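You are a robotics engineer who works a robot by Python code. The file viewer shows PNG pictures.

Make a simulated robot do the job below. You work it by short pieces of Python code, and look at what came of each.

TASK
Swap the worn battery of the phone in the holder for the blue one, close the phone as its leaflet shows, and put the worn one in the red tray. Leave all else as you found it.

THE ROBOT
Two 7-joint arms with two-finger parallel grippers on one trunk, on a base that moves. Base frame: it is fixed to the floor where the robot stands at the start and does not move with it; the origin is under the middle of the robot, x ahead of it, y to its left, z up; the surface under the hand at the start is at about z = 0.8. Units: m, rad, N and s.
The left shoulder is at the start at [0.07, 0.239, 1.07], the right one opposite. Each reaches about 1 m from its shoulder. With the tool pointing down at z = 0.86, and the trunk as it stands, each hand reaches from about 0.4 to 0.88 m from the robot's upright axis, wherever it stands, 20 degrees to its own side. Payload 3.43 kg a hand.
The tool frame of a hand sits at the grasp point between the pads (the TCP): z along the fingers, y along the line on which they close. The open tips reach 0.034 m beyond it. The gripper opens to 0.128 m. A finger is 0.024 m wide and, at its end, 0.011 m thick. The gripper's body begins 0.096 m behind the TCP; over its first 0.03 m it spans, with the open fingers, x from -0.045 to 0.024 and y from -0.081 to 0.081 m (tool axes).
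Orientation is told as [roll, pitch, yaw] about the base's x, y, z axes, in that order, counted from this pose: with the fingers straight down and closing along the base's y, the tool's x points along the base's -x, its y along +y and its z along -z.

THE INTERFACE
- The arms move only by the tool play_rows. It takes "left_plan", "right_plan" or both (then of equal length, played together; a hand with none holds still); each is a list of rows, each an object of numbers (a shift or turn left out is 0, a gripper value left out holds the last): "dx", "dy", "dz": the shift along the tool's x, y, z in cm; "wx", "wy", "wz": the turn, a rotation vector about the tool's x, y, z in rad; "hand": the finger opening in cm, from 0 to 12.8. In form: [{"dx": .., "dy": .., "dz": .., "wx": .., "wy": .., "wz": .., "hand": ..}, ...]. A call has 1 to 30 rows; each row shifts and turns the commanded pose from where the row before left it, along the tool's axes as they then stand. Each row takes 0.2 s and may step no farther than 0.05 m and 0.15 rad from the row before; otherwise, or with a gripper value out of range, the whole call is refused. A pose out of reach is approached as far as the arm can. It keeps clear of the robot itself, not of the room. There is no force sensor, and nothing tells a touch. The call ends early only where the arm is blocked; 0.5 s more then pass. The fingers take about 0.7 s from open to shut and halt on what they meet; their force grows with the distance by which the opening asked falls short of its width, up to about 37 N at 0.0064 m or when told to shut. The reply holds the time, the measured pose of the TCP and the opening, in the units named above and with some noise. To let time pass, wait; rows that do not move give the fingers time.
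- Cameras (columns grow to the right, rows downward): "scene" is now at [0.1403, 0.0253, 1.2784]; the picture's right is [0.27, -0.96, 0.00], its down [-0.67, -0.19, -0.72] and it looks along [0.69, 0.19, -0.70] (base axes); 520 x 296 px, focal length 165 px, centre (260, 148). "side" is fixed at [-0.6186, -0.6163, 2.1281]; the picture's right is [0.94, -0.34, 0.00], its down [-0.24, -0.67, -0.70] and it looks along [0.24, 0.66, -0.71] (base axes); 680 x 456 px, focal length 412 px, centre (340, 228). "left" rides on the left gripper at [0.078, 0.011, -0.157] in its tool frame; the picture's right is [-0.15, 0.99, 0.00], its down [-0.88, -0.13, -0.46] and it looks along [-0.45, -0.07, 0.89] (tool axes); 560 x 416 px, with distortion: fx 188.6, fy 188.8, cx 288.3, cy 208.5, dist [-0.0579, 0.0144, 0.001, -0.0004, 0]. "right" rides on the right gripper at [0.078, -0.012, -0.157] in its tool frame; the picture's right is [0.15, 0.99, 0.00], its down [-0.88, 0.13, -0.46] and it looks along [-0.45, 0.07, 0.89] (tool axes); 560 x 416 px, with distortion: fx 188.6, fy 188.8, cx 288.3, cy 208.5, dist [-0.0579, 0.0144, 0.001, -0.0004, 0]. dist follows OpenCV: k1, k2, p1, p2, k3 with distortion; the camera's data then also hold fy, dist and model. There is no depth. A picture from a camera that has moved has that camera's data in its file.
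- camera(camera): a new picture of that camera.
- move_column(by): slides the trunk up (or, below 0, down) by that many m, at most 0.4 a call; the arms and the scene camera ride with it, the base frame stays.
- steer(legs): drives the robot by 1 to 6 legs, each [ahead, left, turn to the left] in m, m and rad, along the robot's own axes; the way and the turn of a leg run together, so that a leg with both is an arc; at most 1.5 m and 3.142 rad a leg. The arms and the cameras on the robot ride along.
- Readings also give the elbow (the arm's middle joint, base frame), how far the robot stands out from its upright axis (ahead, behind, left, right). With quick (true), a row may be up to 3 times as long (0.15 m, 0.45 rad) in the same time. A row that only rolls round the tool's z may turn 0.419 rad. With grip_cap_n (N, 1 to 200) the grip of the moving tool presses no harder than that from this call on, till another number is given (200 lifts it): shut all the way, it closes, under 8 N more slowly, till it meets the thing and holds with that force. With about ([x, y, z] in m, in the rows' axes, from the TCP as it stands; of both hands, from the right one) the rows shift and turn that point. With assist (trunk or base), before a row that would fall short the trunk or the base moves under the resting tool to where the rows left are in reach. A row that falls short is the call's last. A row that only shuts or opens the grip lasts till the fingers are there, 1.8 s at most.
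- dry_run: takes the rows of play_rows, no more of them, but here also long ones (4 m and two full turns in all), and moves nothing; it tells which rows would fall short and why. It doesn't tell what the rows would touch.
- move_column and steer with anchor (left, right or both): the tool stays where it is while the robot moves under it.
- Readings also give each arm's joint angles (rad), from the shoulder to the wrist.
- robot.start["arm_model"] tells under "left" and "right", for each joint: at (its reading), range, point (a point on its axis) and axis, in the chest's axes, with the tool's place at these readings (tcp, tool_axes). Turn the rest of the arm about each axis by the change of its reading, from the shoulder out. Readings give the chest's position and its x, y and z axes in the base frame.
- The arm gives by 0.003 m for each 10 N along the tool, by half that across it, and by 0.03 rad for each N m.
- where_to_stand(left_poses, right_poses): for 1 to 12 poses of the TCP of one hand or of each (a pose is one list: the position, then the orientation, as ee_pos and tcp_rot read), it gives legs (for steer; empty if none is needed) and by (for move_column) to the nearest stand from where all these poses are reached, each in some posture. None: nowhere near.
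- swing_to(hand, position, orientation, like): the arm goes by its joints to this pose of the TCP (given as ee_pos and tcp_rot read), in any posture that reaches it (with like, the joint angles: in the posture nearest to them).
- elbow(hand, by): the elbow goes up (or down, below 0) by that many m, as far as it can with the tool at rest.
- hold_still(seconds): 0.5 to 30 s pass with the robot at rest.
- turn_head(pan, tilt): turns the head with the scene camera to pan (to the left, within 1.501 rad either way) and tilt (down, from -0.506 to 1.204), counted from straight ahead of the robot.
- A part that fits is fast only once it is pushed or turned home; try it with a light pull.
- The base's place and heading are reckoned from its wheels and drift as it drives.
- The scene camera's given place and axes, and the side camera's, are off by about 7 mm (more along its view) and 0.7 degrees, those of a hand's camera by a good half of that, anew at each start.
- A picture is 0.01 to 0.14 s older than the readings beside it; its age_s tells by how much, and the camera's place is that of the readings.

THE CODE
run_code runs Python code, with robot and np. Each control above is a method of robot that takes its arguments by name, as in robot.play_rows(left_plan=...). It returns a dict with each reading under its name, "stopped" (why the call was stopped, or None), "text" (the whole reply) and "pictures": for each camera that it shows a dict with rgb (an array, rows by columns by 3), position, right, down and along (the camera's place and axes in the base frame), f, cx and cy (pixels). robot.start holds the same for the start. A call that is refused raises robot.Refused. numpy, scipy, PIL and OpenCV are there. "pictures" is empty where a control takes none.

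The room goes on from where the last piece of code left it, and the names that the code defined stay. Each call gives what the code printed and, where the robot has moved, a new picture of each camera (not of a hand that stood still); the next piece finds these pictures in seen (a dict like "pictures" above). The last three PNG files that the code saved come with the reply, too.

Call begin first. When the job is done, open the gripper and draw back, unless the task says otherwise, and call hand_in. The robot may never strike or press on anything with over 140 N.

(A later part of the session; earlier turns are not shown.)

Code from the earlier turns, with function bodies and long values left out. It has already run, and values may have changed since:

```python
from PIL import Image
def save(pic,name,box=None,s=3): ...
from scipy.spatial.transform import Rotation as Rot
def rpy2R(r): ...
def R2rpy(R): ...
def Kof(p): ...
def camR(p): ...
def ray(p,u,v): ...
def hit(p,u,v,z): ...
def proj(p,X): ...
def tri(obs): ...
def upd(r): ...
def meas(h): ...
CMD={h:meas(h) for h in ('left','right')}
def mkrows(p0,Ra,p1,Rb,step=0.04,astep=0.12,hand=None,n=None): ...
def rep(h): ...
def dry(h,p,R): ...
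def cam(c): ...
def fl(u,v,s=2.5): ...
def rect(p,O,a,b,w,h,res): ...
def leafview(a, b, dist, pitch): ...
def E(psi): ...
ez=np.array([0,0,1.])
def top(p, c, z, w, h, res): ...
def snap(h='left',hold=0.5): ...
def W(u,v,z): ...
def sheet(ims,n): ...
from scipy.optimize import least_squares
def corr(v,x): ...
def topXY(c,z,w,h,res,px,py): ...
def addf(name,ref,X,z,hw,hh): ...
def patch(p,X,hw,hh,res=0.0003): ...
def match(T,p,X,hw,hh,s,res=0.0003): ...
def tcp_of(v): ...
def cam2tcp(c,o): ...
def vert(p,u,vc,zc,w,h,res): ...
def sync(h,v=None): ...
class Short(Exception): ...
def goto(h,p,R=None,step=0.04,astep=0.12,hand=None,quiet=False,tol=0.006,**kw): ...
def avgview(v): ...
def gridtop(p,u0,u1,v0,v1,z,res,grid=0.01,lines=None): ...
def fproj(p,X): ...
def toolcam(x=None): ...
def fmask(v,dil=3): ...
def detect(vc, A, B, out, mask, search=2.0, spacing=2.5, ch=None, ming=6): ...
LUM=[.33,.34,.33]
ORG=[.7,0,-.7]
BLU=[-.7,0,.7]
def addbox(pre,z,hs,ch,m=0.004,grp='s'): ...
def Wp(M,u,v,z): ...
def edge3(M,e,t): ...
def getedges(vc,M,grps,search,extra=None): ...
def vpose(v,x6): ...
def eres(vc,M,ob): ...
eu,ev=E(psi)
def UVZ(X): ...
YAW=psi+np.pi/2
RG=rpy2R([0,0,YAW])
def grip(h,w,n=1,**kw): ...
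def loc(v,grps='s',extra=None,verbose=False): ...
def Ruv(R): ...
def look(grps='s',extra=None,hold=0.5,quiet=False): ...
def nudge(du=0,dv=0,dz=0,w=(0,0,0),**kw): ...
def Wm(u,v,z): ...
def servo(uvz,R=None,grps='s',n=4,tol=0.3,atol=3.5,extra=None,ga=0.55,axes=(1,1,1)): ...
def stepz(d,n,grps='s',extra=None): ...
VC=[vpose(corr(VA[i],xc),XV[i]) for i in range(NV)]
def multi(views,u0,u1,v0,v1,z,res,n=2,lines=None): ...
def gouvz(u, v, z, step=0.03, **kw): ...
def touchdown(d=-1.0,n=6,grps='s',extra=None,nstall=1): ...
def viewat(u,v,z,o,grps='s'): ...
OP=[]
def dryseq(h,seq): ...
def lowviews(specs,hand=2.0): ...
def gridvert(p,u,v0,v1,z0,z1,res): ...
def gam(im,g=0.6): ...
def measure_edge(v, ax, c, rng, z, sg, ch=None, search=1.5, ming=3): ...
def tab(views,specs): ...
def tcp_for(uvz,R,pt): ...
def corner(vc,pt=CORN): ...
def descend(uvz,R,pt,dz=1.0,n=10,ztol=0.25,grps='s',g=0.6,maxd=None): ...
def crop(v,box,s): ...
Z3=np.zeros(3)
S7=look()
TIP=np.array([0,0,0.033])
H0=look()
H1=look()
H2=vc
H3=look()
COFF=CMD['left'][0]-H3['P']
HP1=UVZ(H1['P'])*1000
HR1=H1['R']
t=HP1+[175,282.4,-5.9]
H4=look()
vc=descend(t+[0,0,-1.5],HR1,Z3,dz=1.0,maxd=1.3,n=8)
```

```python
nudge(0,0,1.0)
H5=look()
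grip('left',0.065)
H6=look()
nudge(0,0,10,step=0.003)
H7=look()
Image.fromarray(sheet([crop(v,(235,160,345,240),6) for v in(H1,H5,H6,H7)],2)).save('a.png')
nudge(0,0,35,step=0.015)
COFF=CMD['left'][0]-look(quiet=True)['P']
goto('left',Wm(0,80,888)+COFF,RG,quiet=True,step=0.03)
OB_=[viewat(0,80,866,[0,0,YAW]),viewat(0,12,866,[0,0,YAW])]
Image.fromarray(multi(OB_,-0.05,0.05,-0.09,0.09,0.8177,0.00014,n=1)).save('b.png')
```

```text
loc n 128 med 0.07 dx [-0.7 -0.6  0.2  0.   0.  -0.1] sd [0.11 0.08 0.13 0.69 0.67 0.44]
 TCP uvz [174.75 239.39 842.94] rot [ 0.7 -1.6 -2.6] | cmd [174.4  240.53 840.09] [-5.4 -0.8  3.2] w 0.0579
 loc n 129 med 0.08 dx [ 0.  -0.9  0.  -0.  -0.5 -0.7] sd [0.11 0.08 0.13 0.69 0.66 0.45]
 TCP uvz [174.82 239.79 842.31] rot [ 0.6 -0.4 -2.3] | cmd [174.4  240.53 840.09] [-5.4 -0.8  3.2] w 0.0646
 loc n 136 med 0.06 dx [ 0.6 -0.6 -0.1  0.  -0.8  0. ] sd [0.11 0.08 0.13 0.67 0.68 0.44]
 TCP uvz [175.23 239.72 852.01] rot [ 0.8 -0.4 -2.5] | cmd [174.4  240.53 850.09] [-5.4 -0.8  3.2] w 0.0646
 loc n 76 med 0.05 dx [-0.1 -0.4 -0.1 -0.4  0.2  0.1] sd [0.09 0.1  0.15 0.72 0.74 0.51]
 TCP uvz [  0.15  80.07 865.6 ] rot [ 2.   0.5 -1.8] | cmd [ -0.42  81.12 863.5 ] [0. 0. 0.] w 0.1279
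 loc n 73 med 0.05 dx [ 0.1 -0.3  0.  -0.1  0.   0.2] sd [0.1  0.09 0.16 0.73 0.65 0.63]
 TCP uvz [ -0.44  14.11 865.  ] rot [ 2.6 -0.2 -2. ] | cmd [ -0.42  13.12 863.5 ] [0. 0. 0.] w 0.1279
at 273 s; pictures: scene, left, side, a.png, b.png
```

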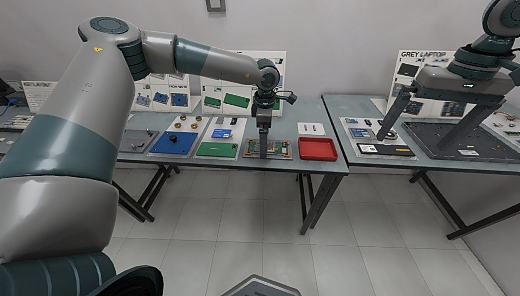

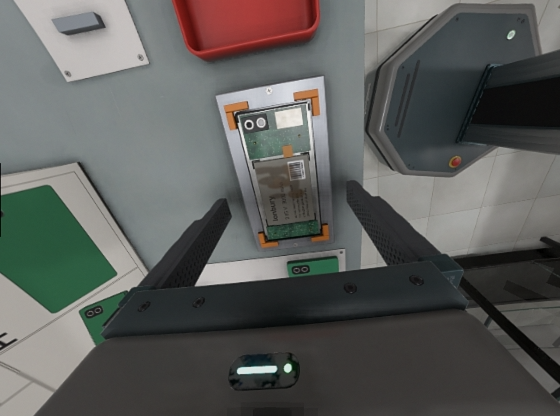

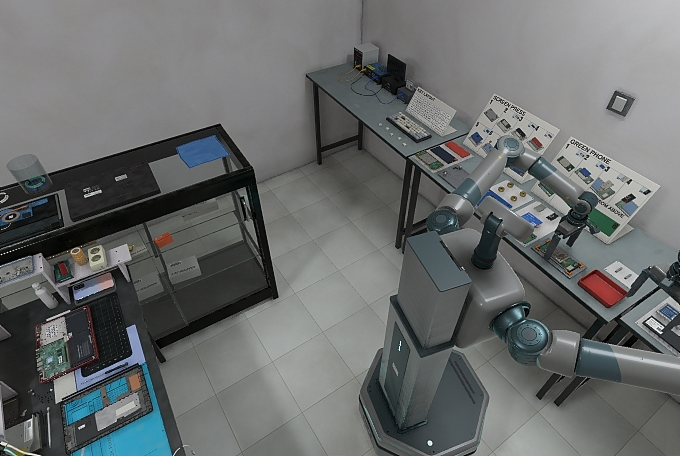

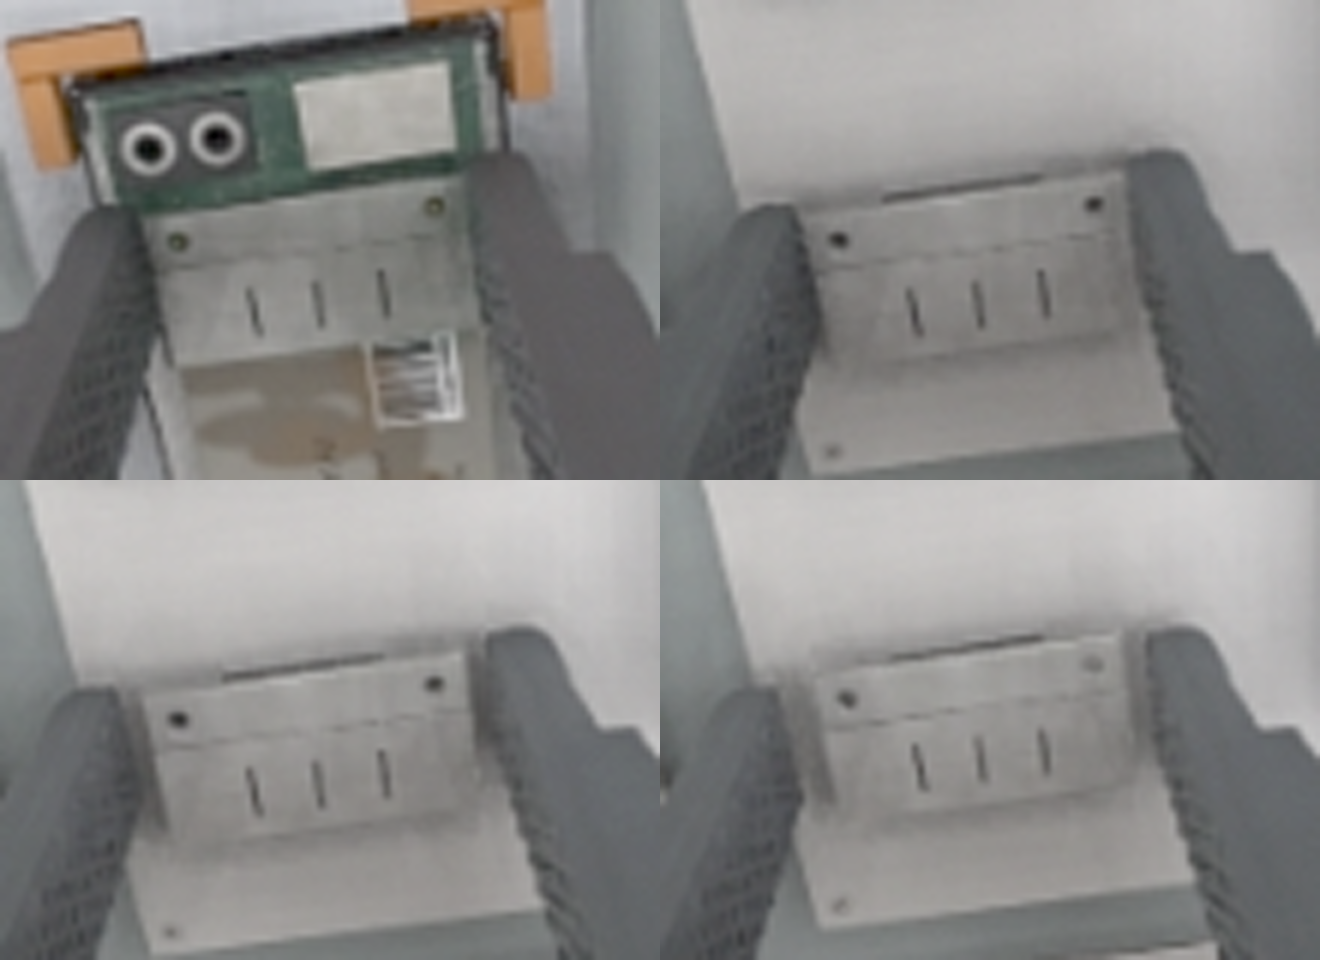

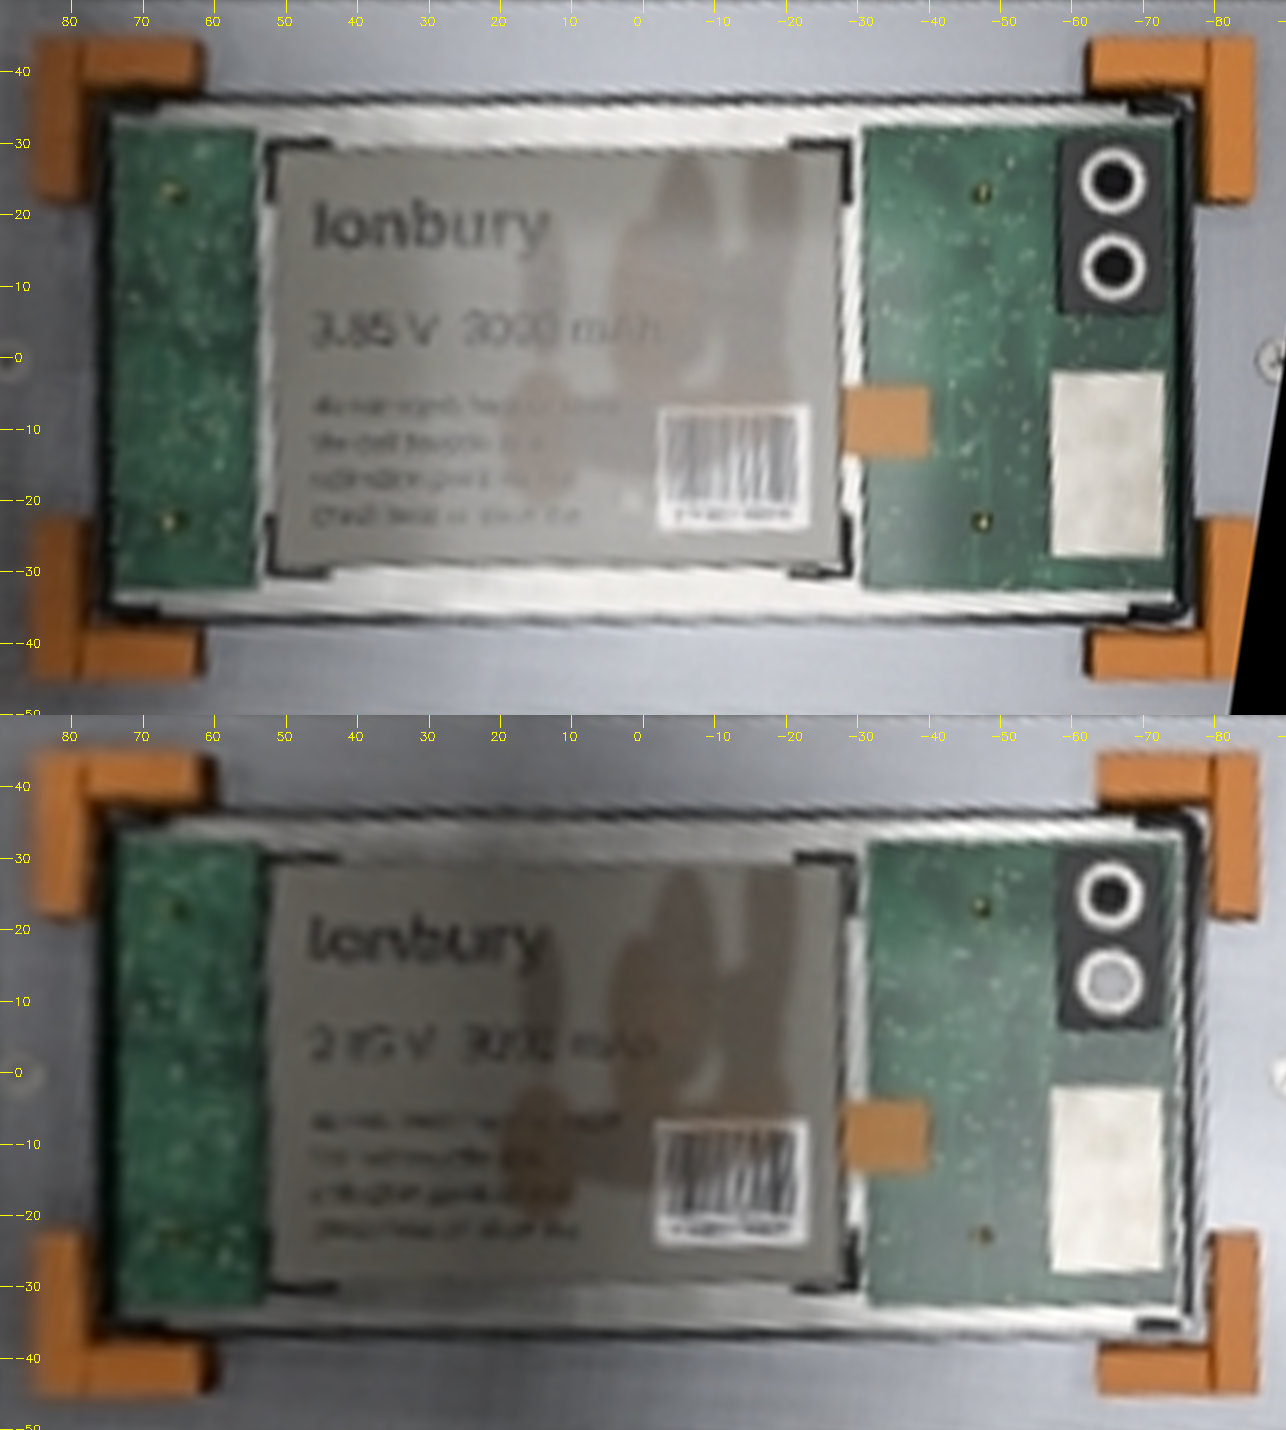

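```python
COFF=CMD['left'][0]-OB_[1]['P']
goto('left',Wm(0,12,860)+COFF,RG,quiet=True,hand=6.4,step=0.004)
grip('left',0.064)
vc=servo([0,12,858],RG,n=2,tol=0.4,atol=4)
nudge(0,0,-5,step=0.002)
vc=descend([0,12,815.1],RG,TIP,maxd=1.3)
B0=look()
grip('left',0.0,grip_cap_n=18)
B1=look()
B2=stepz(1.3,4)
Image.fromarray(sheet([crop(v,(225,125,355,250),5) for v in(B0,B1,B2)],2)).save('a.png')
```

```text
servo err [-0.18  0.79 -2.14] [-6.3 -1.6  2.4]
  servo err [ 0.14  0.45 -0.47] [ 0.6 -2.7  2.8]
  servo err [ 0.14  0.4  -0.47] [ 0.6 -3.1  2.7]
 pt [ -0.47  11.79 819.17] rot [-0.4  3.5 -2.2] lag 0.27 w 0.0641
 pt [ -0.21  12.55 816.96] rot [-0.7  3.1 -2.5] lag -0.93 w 0.0641
 pt [ -0.39  11.47 816.06] rot [-0.6  2.9 -2.3] lag -0.84 w 0.0641
 pt [ -0.51  11.86 815.08] rot [-1.1  3.  -3.1] lag -0.86 w 0.0641
 loc n 61 med 0.05 dx [-0.2 -0.4  0.3 -0.2 -0.1  0.2] sd [0.1  0.08 0.15 0.73 0.64 0.68]
 TCP uvz [ -0.4   11.91 848.13] rot [-1.2  3.4 -3.1] | cmd [  0.63  12.52 847.33] [-3.5 -1.5  2.9] w 0.0641
 loc n 59 med 0.06 dx [ 0.4 -0.3  0.1 -0.1  0.  -0.1] sd [0.11 0.09 0.15 0.73 0.65 0.69]
 TCP uvz [ -0.35  11.93 848.15] rot [ 0.2 -1.2 -1.4] | cmd [  0.63  12.52 847.33] [-3.5 -1.5  2.9] w 0.0587
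cmd 848.63 z 849.24 d 0.61 [ -0.54  12.33 849.24] [-0.2  2.3 -1.5] 849.3 0.0587 [1.888, 0.529, -1.988, 1.759, -1.34, 1.278, -0.239]
cmd 849.93 z 850.77 d 0.83 [  0.22  11.65 850.77] [ 0.9  2.3 -1.4] 851.1 0.0587 [1.89, 0.527, -1.986, 1.756, -1.337, 1.279, -0.241]
cmd 851.23 z 852.56 d 1.33 [  0.73  11.87 852.56] [-0.3  1.9 -2.5] 853.1 0.0587 [1.892, 0.527, -1.984, 1.754, -1.335, 1.283, -0.243]
cmd 852.53 z 853.63 d 1.10 [  0.55  12.18 853.63] [ 0.3  1.9 -2.4] 853.3 0.0587 [1.894, 0.529, -1.984, 1.756, -1.333, 1.285, -0.243]
at 290 s; pictures: scene, left, side, a.png
```

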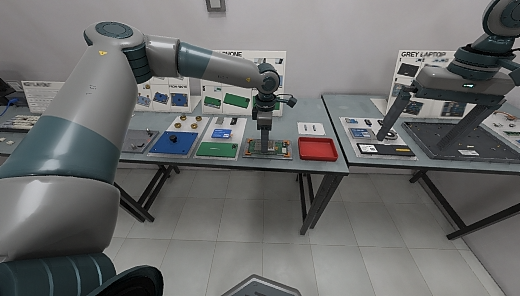

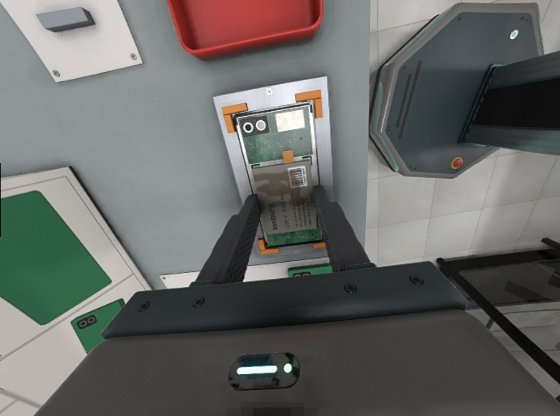

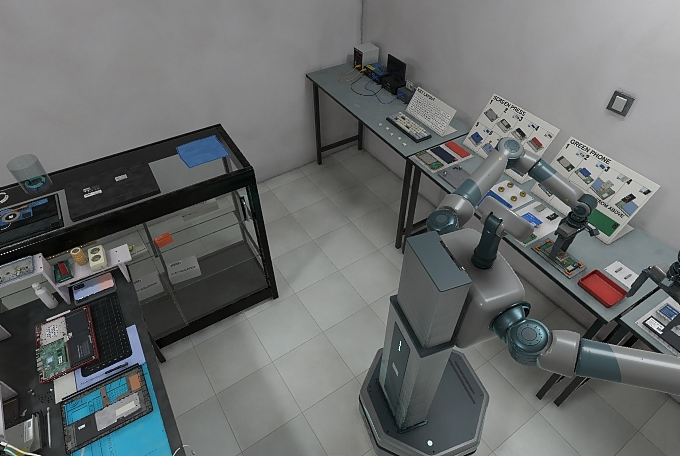

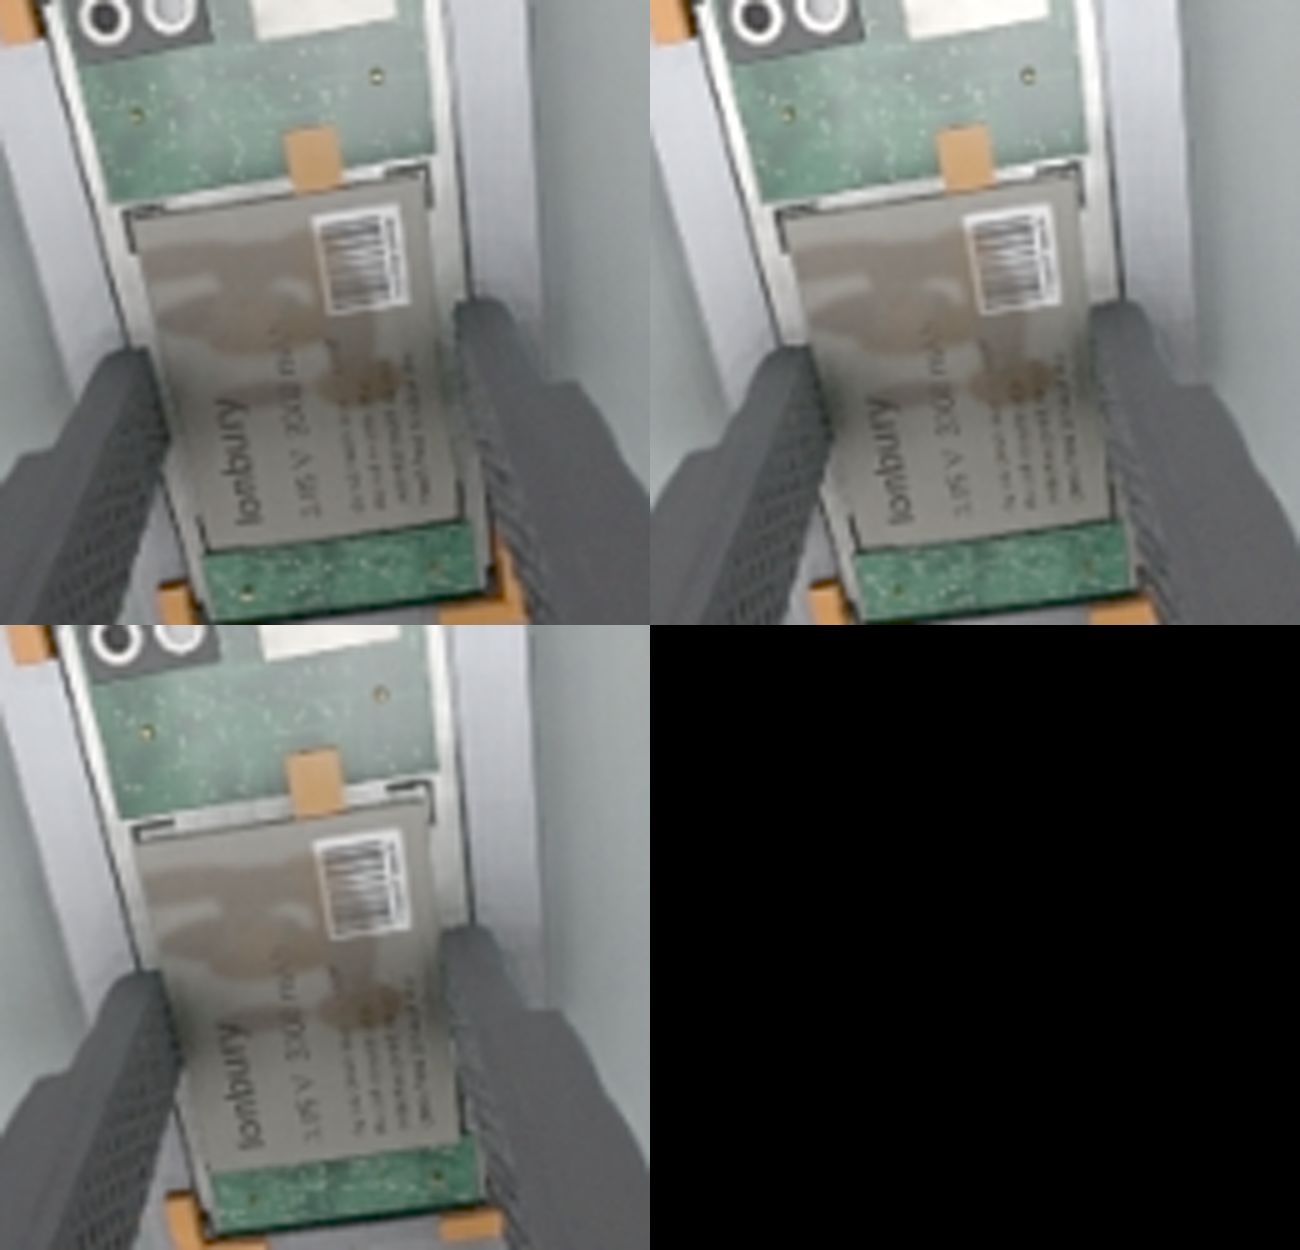

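```python
nudge(0,0,10,step=0.003)
nudge(0,0,35,step=0.012)
B3=look();COFF=CMD['left'][0]-B3['P']
gouvz(0,-90,899,step=0.02)
T1=look()
Image.fromarray(multi([T1,OP[4]],-0.075,0.085,-0.30,-0.11,0.826,0.0003,n=2)).save('a.png')
print(robot.dry_run(left_plan=mkrows(*CMD['left'],Wm(5,-200,840),CMD['left'][1]))['text'])
```

```text
loc n 59 med 0.04 dx [-0.1  0.4 -0.2  0.2  0.3 -0. ] sd [0.15 0.13 0.22 0.7  0.71 0.67]
 TCP uvz [ -0.21  11.62 898.69] rot [-0.3  1.8 -1.7] | cmd [  0.63  12.52 897.53] [-3.5 -1.5  2.9] w 0.0587
 loc n 89 med 0.04 dx [-0.4 -0.1  0.4 -0.2 -0.1 -0.3] sd [0.24 0.16 0.26 0.75 0.73 0.71]
 TCP uvz [ -0.33 -90.01 899.9 ] rot [-0.5  1.9 -2.5] | cmd [  0.84 -89.1  897.84] [-3.5 -1.5  2.9] w 0.0587
every row is in reach
at 295 s; pictures: scene, left, side, a.png
```

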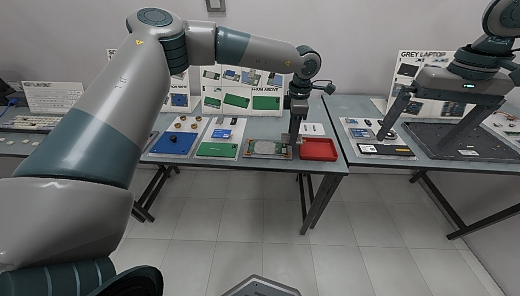

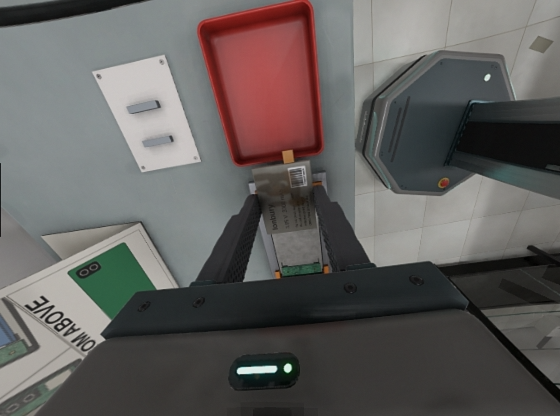

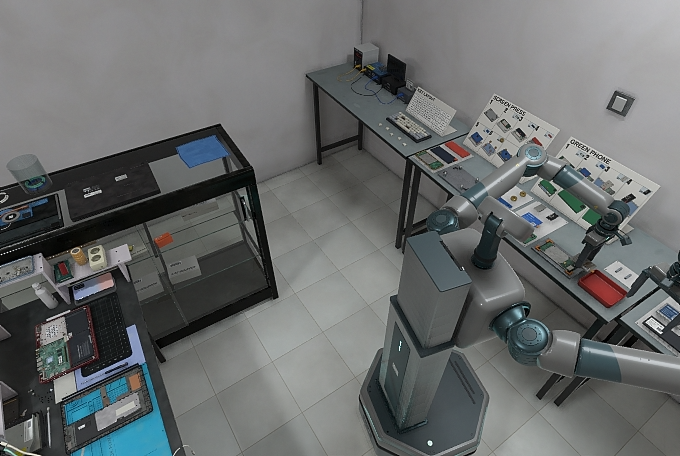

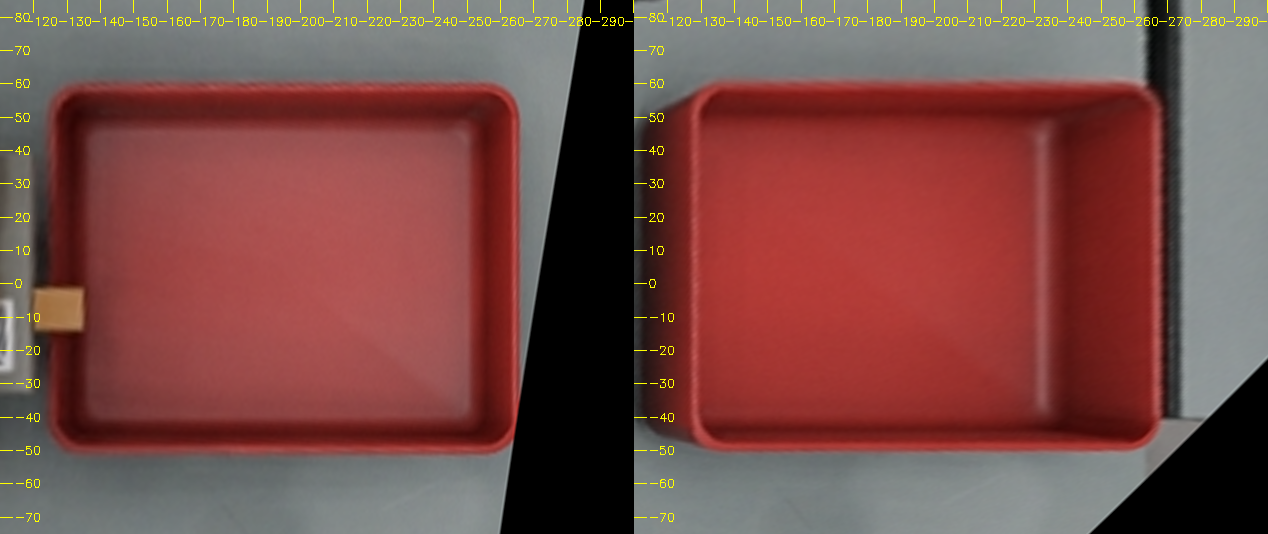

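```python
sync('right')
goto('right',[0.50,-0.36,1.06])
gouvz(5,-190,899,step=0.02)
gouvz(5,-190,870,step=0.01)
vc=servo([5,-190,868],n=2,tol=0.8,atol=7)
nudge(0,0,-22,step=0.005)
vc=descend([5,-190,832],RG,Z3,dz=1.3,maxd=1.6,n=11)
save(vc,'a.png',(190,80,390,280),4)
```

```text
right t 297.5 pos [ 0.4969 -0.3593  1.0589] rpy [0.    0.003 0.001] w 0.1282 err mm [-3.1  0.7 -1.1] ang [0. 0. 0.] stop None
  servo err [ 0.14 -0.5  -0.57] [-0.2 -0.8  2.4]
 pt [   5.56 -190.32  845.93] rot [ 0.4  1.7 -2.3] lag -0.28 w 0.0587
 pt [   4.69 -190.71  844.95] rot [ 0.6  0.9 -1.7] lag 0.05 w 0.0587
 pt [   5.13 -189.31  843.37] rot [ 0.1  2.5 -1.9] lag -0.23 w 0.0587
 pt [   5.05 -190.25  841.96] rot [ 1.   2.1 -1.9] lag -0.34 w 0.0587
 pt [   4.53 -189.28  840.91] rot [ 1.3  2.2 -2.6] lag -0.10 w 0.0587
 pt [   5.18 -190.43  839.73] rot [ 0.7  2.  -1.8] lag 0.03 w 0.0587
 pt [   4.88 -190.01  839.11] rot [-1.  -1.6 -3.2] lag 0.71 w 0.0587
 pt [   4.96 -189.91  838.85] rot [-1.  -2.1 -2.9] lag 1.75 w 0.0587
 contact
at 312 s; pictures: scene, right, left, side, a.png
```

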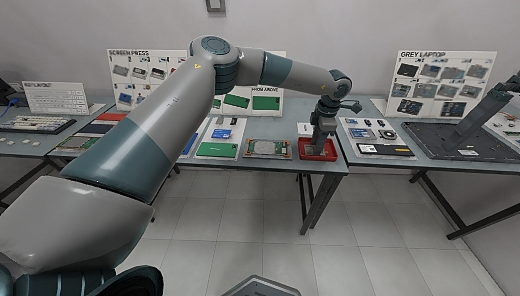

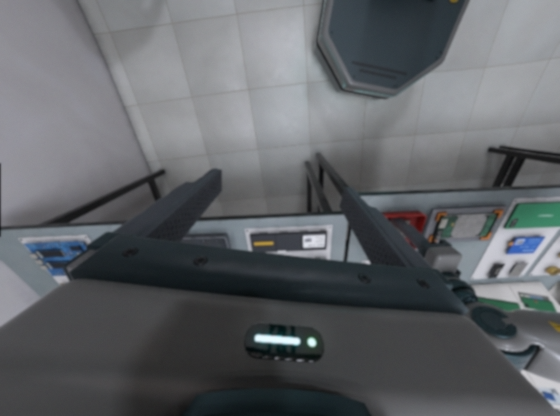

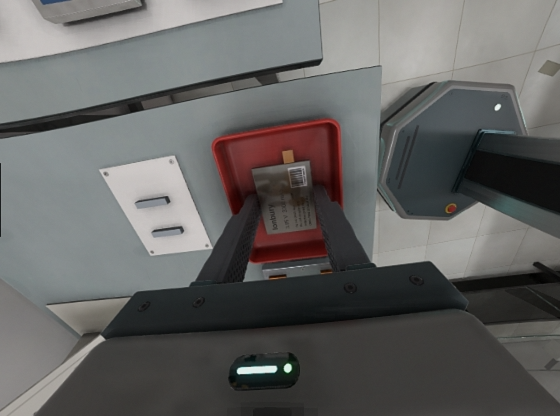

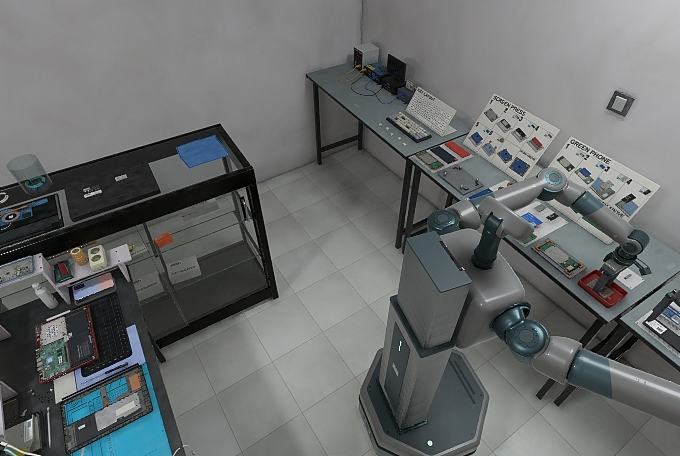

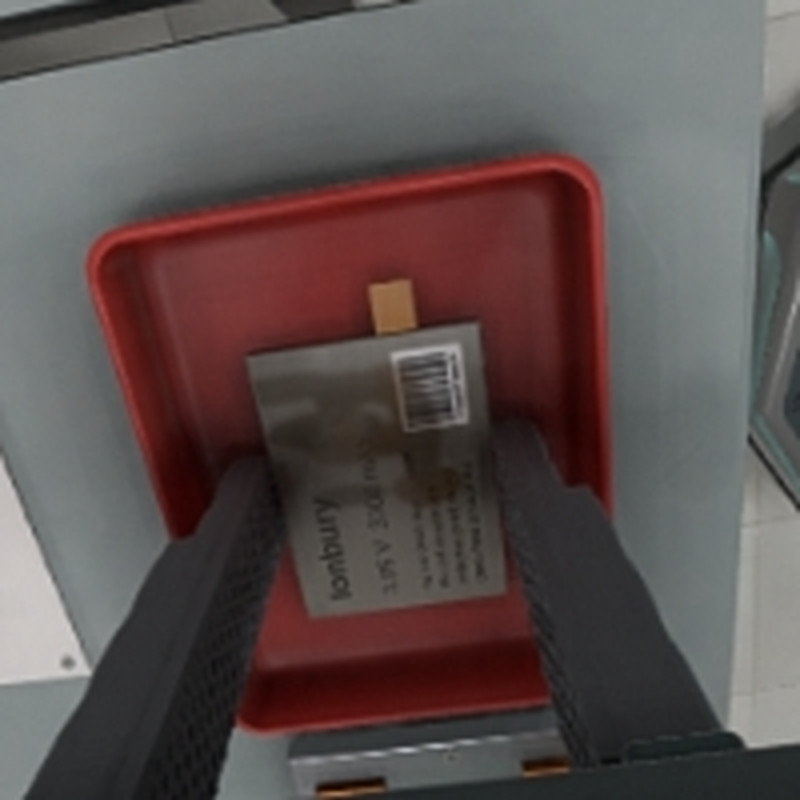

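```python
nudge(0,0,1.5)
grip('left',0.066)
nudge(0,0,10,step=0.003)
nudge(0,0,50,step=0.012)
T2=look();COFF=CMD['left'][0]-T2['P']
save(T2,'c.png',(190,80,390,280),4)
goto('left',Wm(0,10,895)+COFF,RG,quiet=True,step=0.03)
EB=[viewat(0,12,866,[0,0,YAW]),viewat(0,90,866,[0,0,YAW])]
Image.fromarray(multi(EB,-0.05,0.05,-0.09,0.09,0.816,0.00014,n=1)).save('a.png')
nudge(0,0,10)
NB=[viewat(77,270,876,[0,0,YAW]),viewat(77,210,866,[0,0,YAW])]
Image.fromarray(multi(NB,0.035,0.12,0.15,0.26,0.8135,0.00016,n=2)).save('b.png')
```

```text
loc n 70 med 0.07 dx [-0.7 -0.4 -0.3 -0.1  0.6 -0.1] sd [0.24 0.17 0.3  0.77 0.74 0.73]
 TCP uvz [   5.54 -190.12  897.75] rot [ 0.7 -0.1 -1.6] | cmd [   6.24 -188.92  897.94] [-3.5 -1.5  2.9] w 0.0664
 loc n 72 med 0.05 dx [-0.1  0.5  0.7  0.2  0.  -0.1] sd [0.1  0.09 0.18 0.74 0.67 0.63]
 TCP uvz [  0.4   12.97 867.88] rot [ 7.2  1.4 -2.7] | cmd [  0.7   13.2  866.19] [0. 0. 0.] w 0.1275
 loc n 65 med 0.09 dx [ 0.   0.9  0.3 -0.1  0.2  0.8] sd [0.1  0.17 0.2  0.75 0.73 0.53]
 TCP uvz [  0.59  90.46 869.03] rot [ 7.2  1.3 -3.2] | cmd [  0.7   91.2  866.19] [0. 0. 0.] w 0.1275
 loc n 143 med 0.07 dx [-0.1 -0.4 -0.1 -0.1 -0.  -0.4] sd [0.14 0.09 0.1  0.72 0.72 0.47]
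 TCP uvz [ 78.29 269.5  877.83] rot [ 7.3  1.8 -3.6] | cmd [ 77.7  271.2  876.19] [0. 0. 0.] w 0.1275
 loc n 139 med 0.07 dx [ 0.7 -0.7  0.  -0.  -0.5  0.6] sd [0.13 0.08 0.09 0.7  0.73 0.5 ]
 TCP uvz [ 77.52 209.31 868.4 ] rot [ 7.8  1.5 -4.1] | cmd [ 77.7  211.2  866.19] [0. 0. 0.] w 0.1275
at 327 s; pictures: scene, left, side, c.png, a.png, b.png
```

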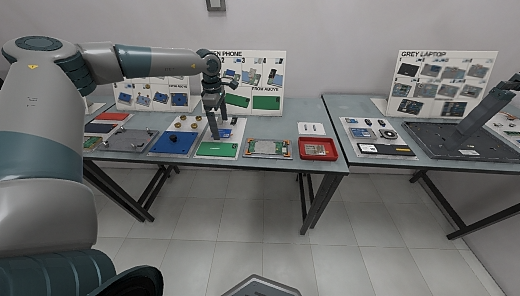

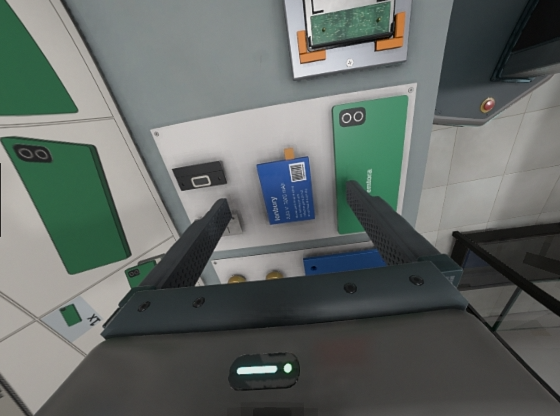

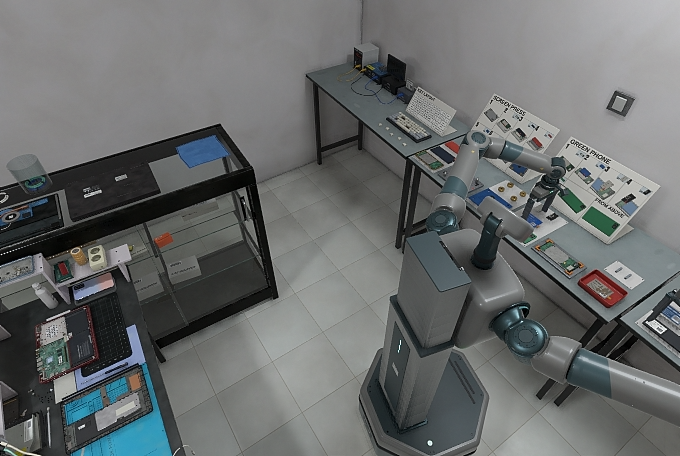

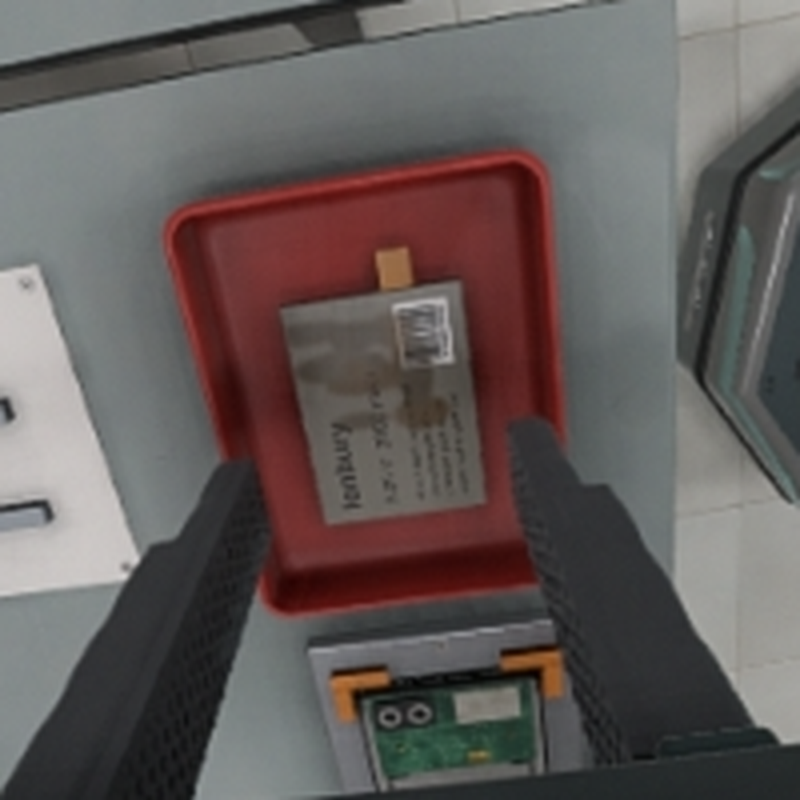

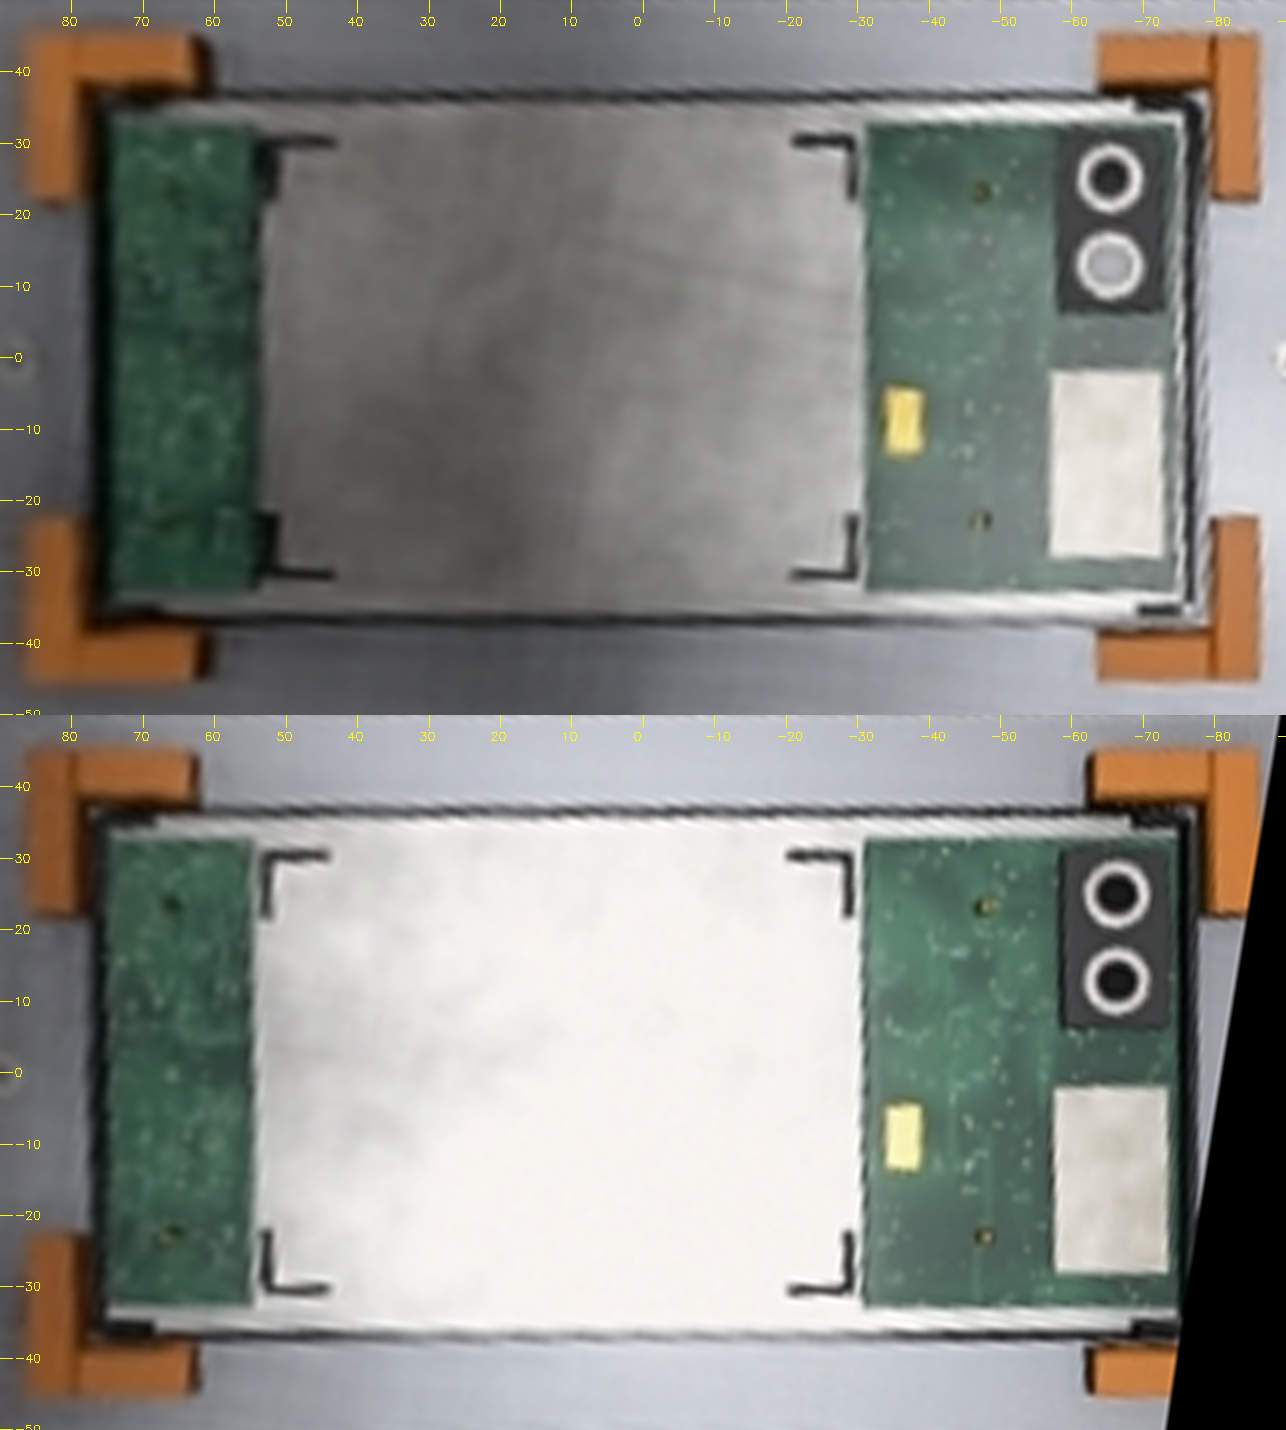

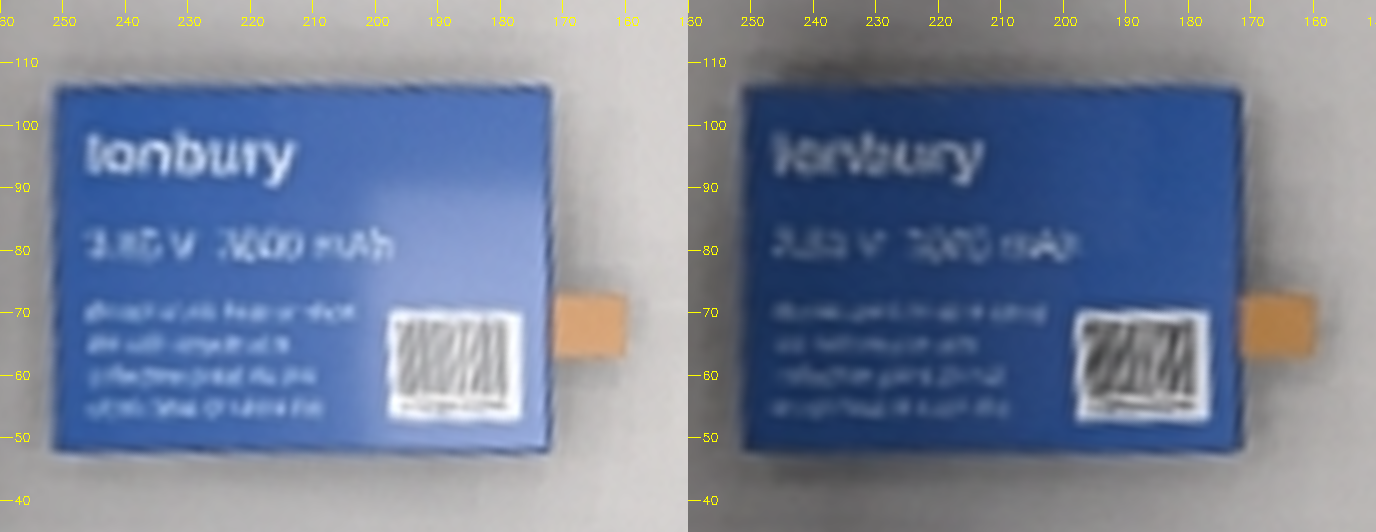

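```python
def T_from(c,rv=(0,0,0)):
    # part frame: origin c (uvz mm), axes u,v,z turned by rv (mrad, table axes)
    B=np.stack([eu,ev,ez],1);return Wm(*c),B@Rot.from_rotvec(np.array(rv)/1000).as_matrix()
def pedge(T,e,t):
    n,ax,c,rng,z,sg,ch=e;o=rng[0]+t*(rng[1]-rng[0]);cc=c+0*o;zz=z+0*o
    L=np.stack([cc,o,zz] if ax=='u' else [o,cc,zz],-1)/1000
    return T[0]+L@T[1].T
def pobs(v,T,edges,search):
    mk=fmask(v,1);o=[]
    for e in edges:
        A,B=pedge(T,e,np.array([0.,1]));out=T[1][:,0 if e[1]=='u' else 1]*e[5]
        d=detect(v,A,B,out,mk,search,spacing=1.5,ch=e[6],ming=4)
        if d is not None: o.append((e,)+d)
    return o
def pres(v,T,ob):
    return [((fproj(v,pedge(T,e,t))-uv)*nn).sum(1) for e,t,uv,nn in ob]
def fitpart(views,edges,c0,rv0=(0,0,0),sig=(3,3,3,10,10,30),searches=(2.0,1.25),verbose=True):
    x0=np.r_[c0,rv0].astype(float);x=x0.copy();sig=np.array(sig,float)
    for s in searches:
        obs=[pobs(v,T_from(x[:3],x[3:]),edges,s) for v in views]
        def f(x):
            T=T_from(x[:3],x[3:]);r=np.concatenate([np.concatenate(pres(v,T,ob)+[np.zeros(0)]) for v,ob in zip(views,obs)])/0.35
            return np.r_[r/(1+r*r*2)**.3,(x-x0)/sig]
        so=least_squares(f,x);x=so.x
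    if verbose:
        print(' part',x.round(2),'sd',np.sqrt(np.diag(np.linalg.inv(so.jac.T@so.jac))).round(2))
        if verbose>1:
            T=T_from(x[:3],x[3:])
            for v,ob in zip(views,obs): print('    ',' '.join('%s:%.2f'%(o[0][0],np.median(r)) for o,r in zip(ob,pres(v,T,ob))))
    return x
LAB=[('l_u0','u',-24.3,(-33,-16),0,-1,LUM),('l_u1','u',-6.6,(-33,-16),0,1,LUM),('l_v0','v',-35.1,(-22,-9),0,-1,LUM),('l_v1','v',-13.9,(-22,-9),0,1,LUM)]
TAB=[('t_u0','u',-14,(-50,-44),-0.3,-1,ORG),('t_u1','u',-4,(-50,-44),-0.3,1,ORG),('t_v0','v',-51.9,(-12.5,-5.5),-0.3,-1,ORG)]
BED=[('u0','u',-29.5,(-37,37),0,-1,BLU),('u1','u',29.5,(-37,37),0,1,BLU),('v1','v',40,(-26,26),0,1,BLU)]
print('worn');xw=fitpart(OB_+[OP[4],OP[5],OP[2],B0],LAB[:2]+LAB[3:],[0,11.8,817.9],sig=(3,3,3,.1,.1,.1),verbose=2)
xw=fitpart(OB_+[B0],LAB+TAB,[0,11.8,817.9],sig=(3,3,3,.1,.1,.1),verbose=2)
print('blue');xb=fitpart(NB+[VC[8],VC[9],VC[15],VC[2],H5],LAB[:2]+LAB[3:],[77,211.4,813.5],sig=(3,3,3,.1,.1,.1),verbose=2)
xb=fitpart(NB,LAB+TAB,[77,211.4,813.5],sig=(3,3,3,.1,.1,.1),verbose=2)
xb=fitpart(NB,LAB+TAB+BED,[77,211.4,813.5],sig=(3,3,3,.1,.1,30),verbose=2)
```

```text
worn
 part [  0.07  12.13 818.32   0.    -0.     0.  ] sd [0.04 0.07 0.19 0.1  0.1  0.1 ]
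     l_u0:0.07 l_u1:0.10 l_v1:0.16
     l_u0:0.00 l_u1:-0.06 l_v1:0.06
     l_u0:0.22 l_u1:0.16 l_v1:0.08
     l_u0:-0.05 l_u1:0.01 l_v1:-0.04
     l_u0:0.30 l_u1:0.20 l_v1:-0.17
     l_u0:0.04 l_u1:-0.00 l_v1:0.02
 part [  0.06  11.89 818.37   0.     0.    -0.  ] sd [0.04 0.05 0.25 0.1  0.1  0.1 ]
     l_u0:0.09 l_u1:0.09 l_v0:-0.05 l_v1:-0.11 t_u0:0.00 t_u1:0.09 t_v0:0.04
     l_u0:0.01 l_u1:-0.06 l_v0:-0.12 l_v1:-0.14 t_u0:-0.07 t_u1:-0.02 t_v0:-0.03
     l_u0:0.05 l_u1:-0.01 l_v0:-0.05 l_v1:-0.19 t_u0:-0.11 t_u1:-0.02 t_v0:-0.12
blue
 part [ 77.04 211.98 813.81   0.    -0.    -0.  ] sd [0.04 0.08 0.11 0.1  0.1  0.1 ]
     l_u0:0.02 l_u1:0.01 l_v1:0.13
     l_u0:-0.11 l_u1:-0.01 l_v1:0.00
     l_u0:-0.07 l_u1:-0.03 l_v1:-0.14
     l_u0:0.05 l_u1:-0.07 l_v1:0.00
     l_u0:-0.01 l_u1:-0.01 l_v1:-0.23
     l_u0:-0.17 l_u1:-0.06 l_v1:-0.12
     l_u0:0.14 l_u1:0.06 l_v1:0.10
 part [ 76.99 211.79 813.73   0.     0.    -0.  ] sd [0.06 0.07 0.42 0.1  0.1  0.1 ]
     l_u0:0.06 l_u1:-0.05 l_v0:-0.07 l_v1:-0.07 t_u0:-0.04 t_u1:0.09 t_v0:0.06
     l_u0:-0.04 l_u1:-0.05 l_v0:-0.06 l_v1:-0.16 t_u0:0.00 t_u1:0.14 t_v0:-0.03
 part [ 77.03 211.89 812.08  -0.     0.    -1.85] sd [0.04 0.08 0.2  0.1  0.1  1.34]
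     l_u0:0.01 l_u1:-0.12 l_v0:-0.30 l_v1:-0.03 t_u0:-0.00 t_u1:-0.03 t_v0:-0.31 u0:0.05 u1:0.07 v1:0.13
     l_u0:-0.11 l_u1:-0.07 l_v0:0.18 l_v1:-0.53 t_u0:0.04 t_u1:0.01 t_v0:0.11 u0:0.13 u1:0.12 v1:-0.17
at 327 s; pictures: none, as the robot has not moved
```

```python
COFF=CMD['left'][0]-NB[1]['P']
grip('left',0.065)
goto('left',Wm(77,211.8,856)+COFF,Rot.from_rotvec(-0.005*eu+0.002*ez).as_matrix()@RG,quiet=True,step=0.004)
vc=servo([77,211.8,854],RG,n=3,tol=0.4,atol=4)
nudge(0,0,-6,step=0.002)
vc=descend([77,211.8,810.5],RG,TIP,maxd=1.5)
N0=look()
fitpart([N0],LAB+TAB,[77,211.8,813.8],sig=(3,3,.01,.1,.1,.1),verbose=2)
grip('left',0.0,grip_cap_n=18)
N1=look()
fitpart([N1],LAB+TAB,[77,211.8,813.8],sig=(3,3,.01,.1,.1,.1),verbose=2)
Image.fromarray(sheet([crop(v,(225,125,355,250),5) for v in(B1,N1)],2)).save('a.png')
```

```text
servo err [-0.96 -0.51 -1.78] [-4.2 -3.2  3. ]
  servo err [ 0.52  0.09 -0.66] [-0.4  1.2 -2.2]
  servo err [-0.44 -0.64  0.28] [-0.2  0.6 -2.5]
  servo err [ 0.55 -0.2   0.25] [-0.8 -0.1 -2.3]
 pt [ 77.25 211.29 813.92] rot [0.7 0.5 2. ] lag 0.07 w 0.0653
 pt [ 76.95 211.94 812.87] rot [ 0.4 -0.7  2. ] lag 0.03 w 0.0653
 pt [ 76.82 211.58 811.82] rot [-0.  -0.7  1.9] lag -0.03 w 0.0653
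 pt [ 76.84 211.59 811.85] rot [-0.  -0.7  2. ] lag 1.00 w 0.0653
 pt [ 76.59 211.83 810.01] rot [ 0.2 -1.   2.2] lag 0.16 w 0.0653
 loc n 145 med 0.06 dx [ 0.6 -0.5 -0.4  0.  -0.4  0.1] sd [0.11 0.07 0.07 0.67 0.72 0.45]
 TCP uvz [ 76.57 211.8  843.05] rot [ 0.3 -1.   2.1] | cmd [ 76.79 213.36 840.96] [-7.3 -1.7  1. ] w 0.0653
 part [ 76.94 211.7  813.8    0.     0.    -0.  ] sd [0.07 0.09 0.01 0.1  0.1  0.1 ]
     l_u0:0.04 l_u1:-0.00 l_v0:-0.02 l_v1:-0.16 t_u0:-0.06 t_u1:0.07 t_v0:-0.10
 loc n 145 med 0.06 dx [-0.1 -0.4  0.1 -0.1 -0.2 -0.1] sd [0.11 0.07 0.07 0.68 0.72 0.45]
 TCP uvz [ 77.54 212.07 843.02] rot [-0.1  2.3  1.7] | cmd [ 76.79 213.36 840.96] [-7.3 -1.7  1. ] w 0.0581
 part [ 77.72 211.67 813.8    0.     0.    -0.  ] sd [0.07 0.09 0.01 0.1  0.1  0.1 ]
     l_u0:0.05 l_u1:-0.01 l_v0:-0.05 l_v1:-0.15 t_u0:-0.04 t_u1:0.08 t_v0:-0.08
at 343 s; pictures: scene, left, side, a.png
```

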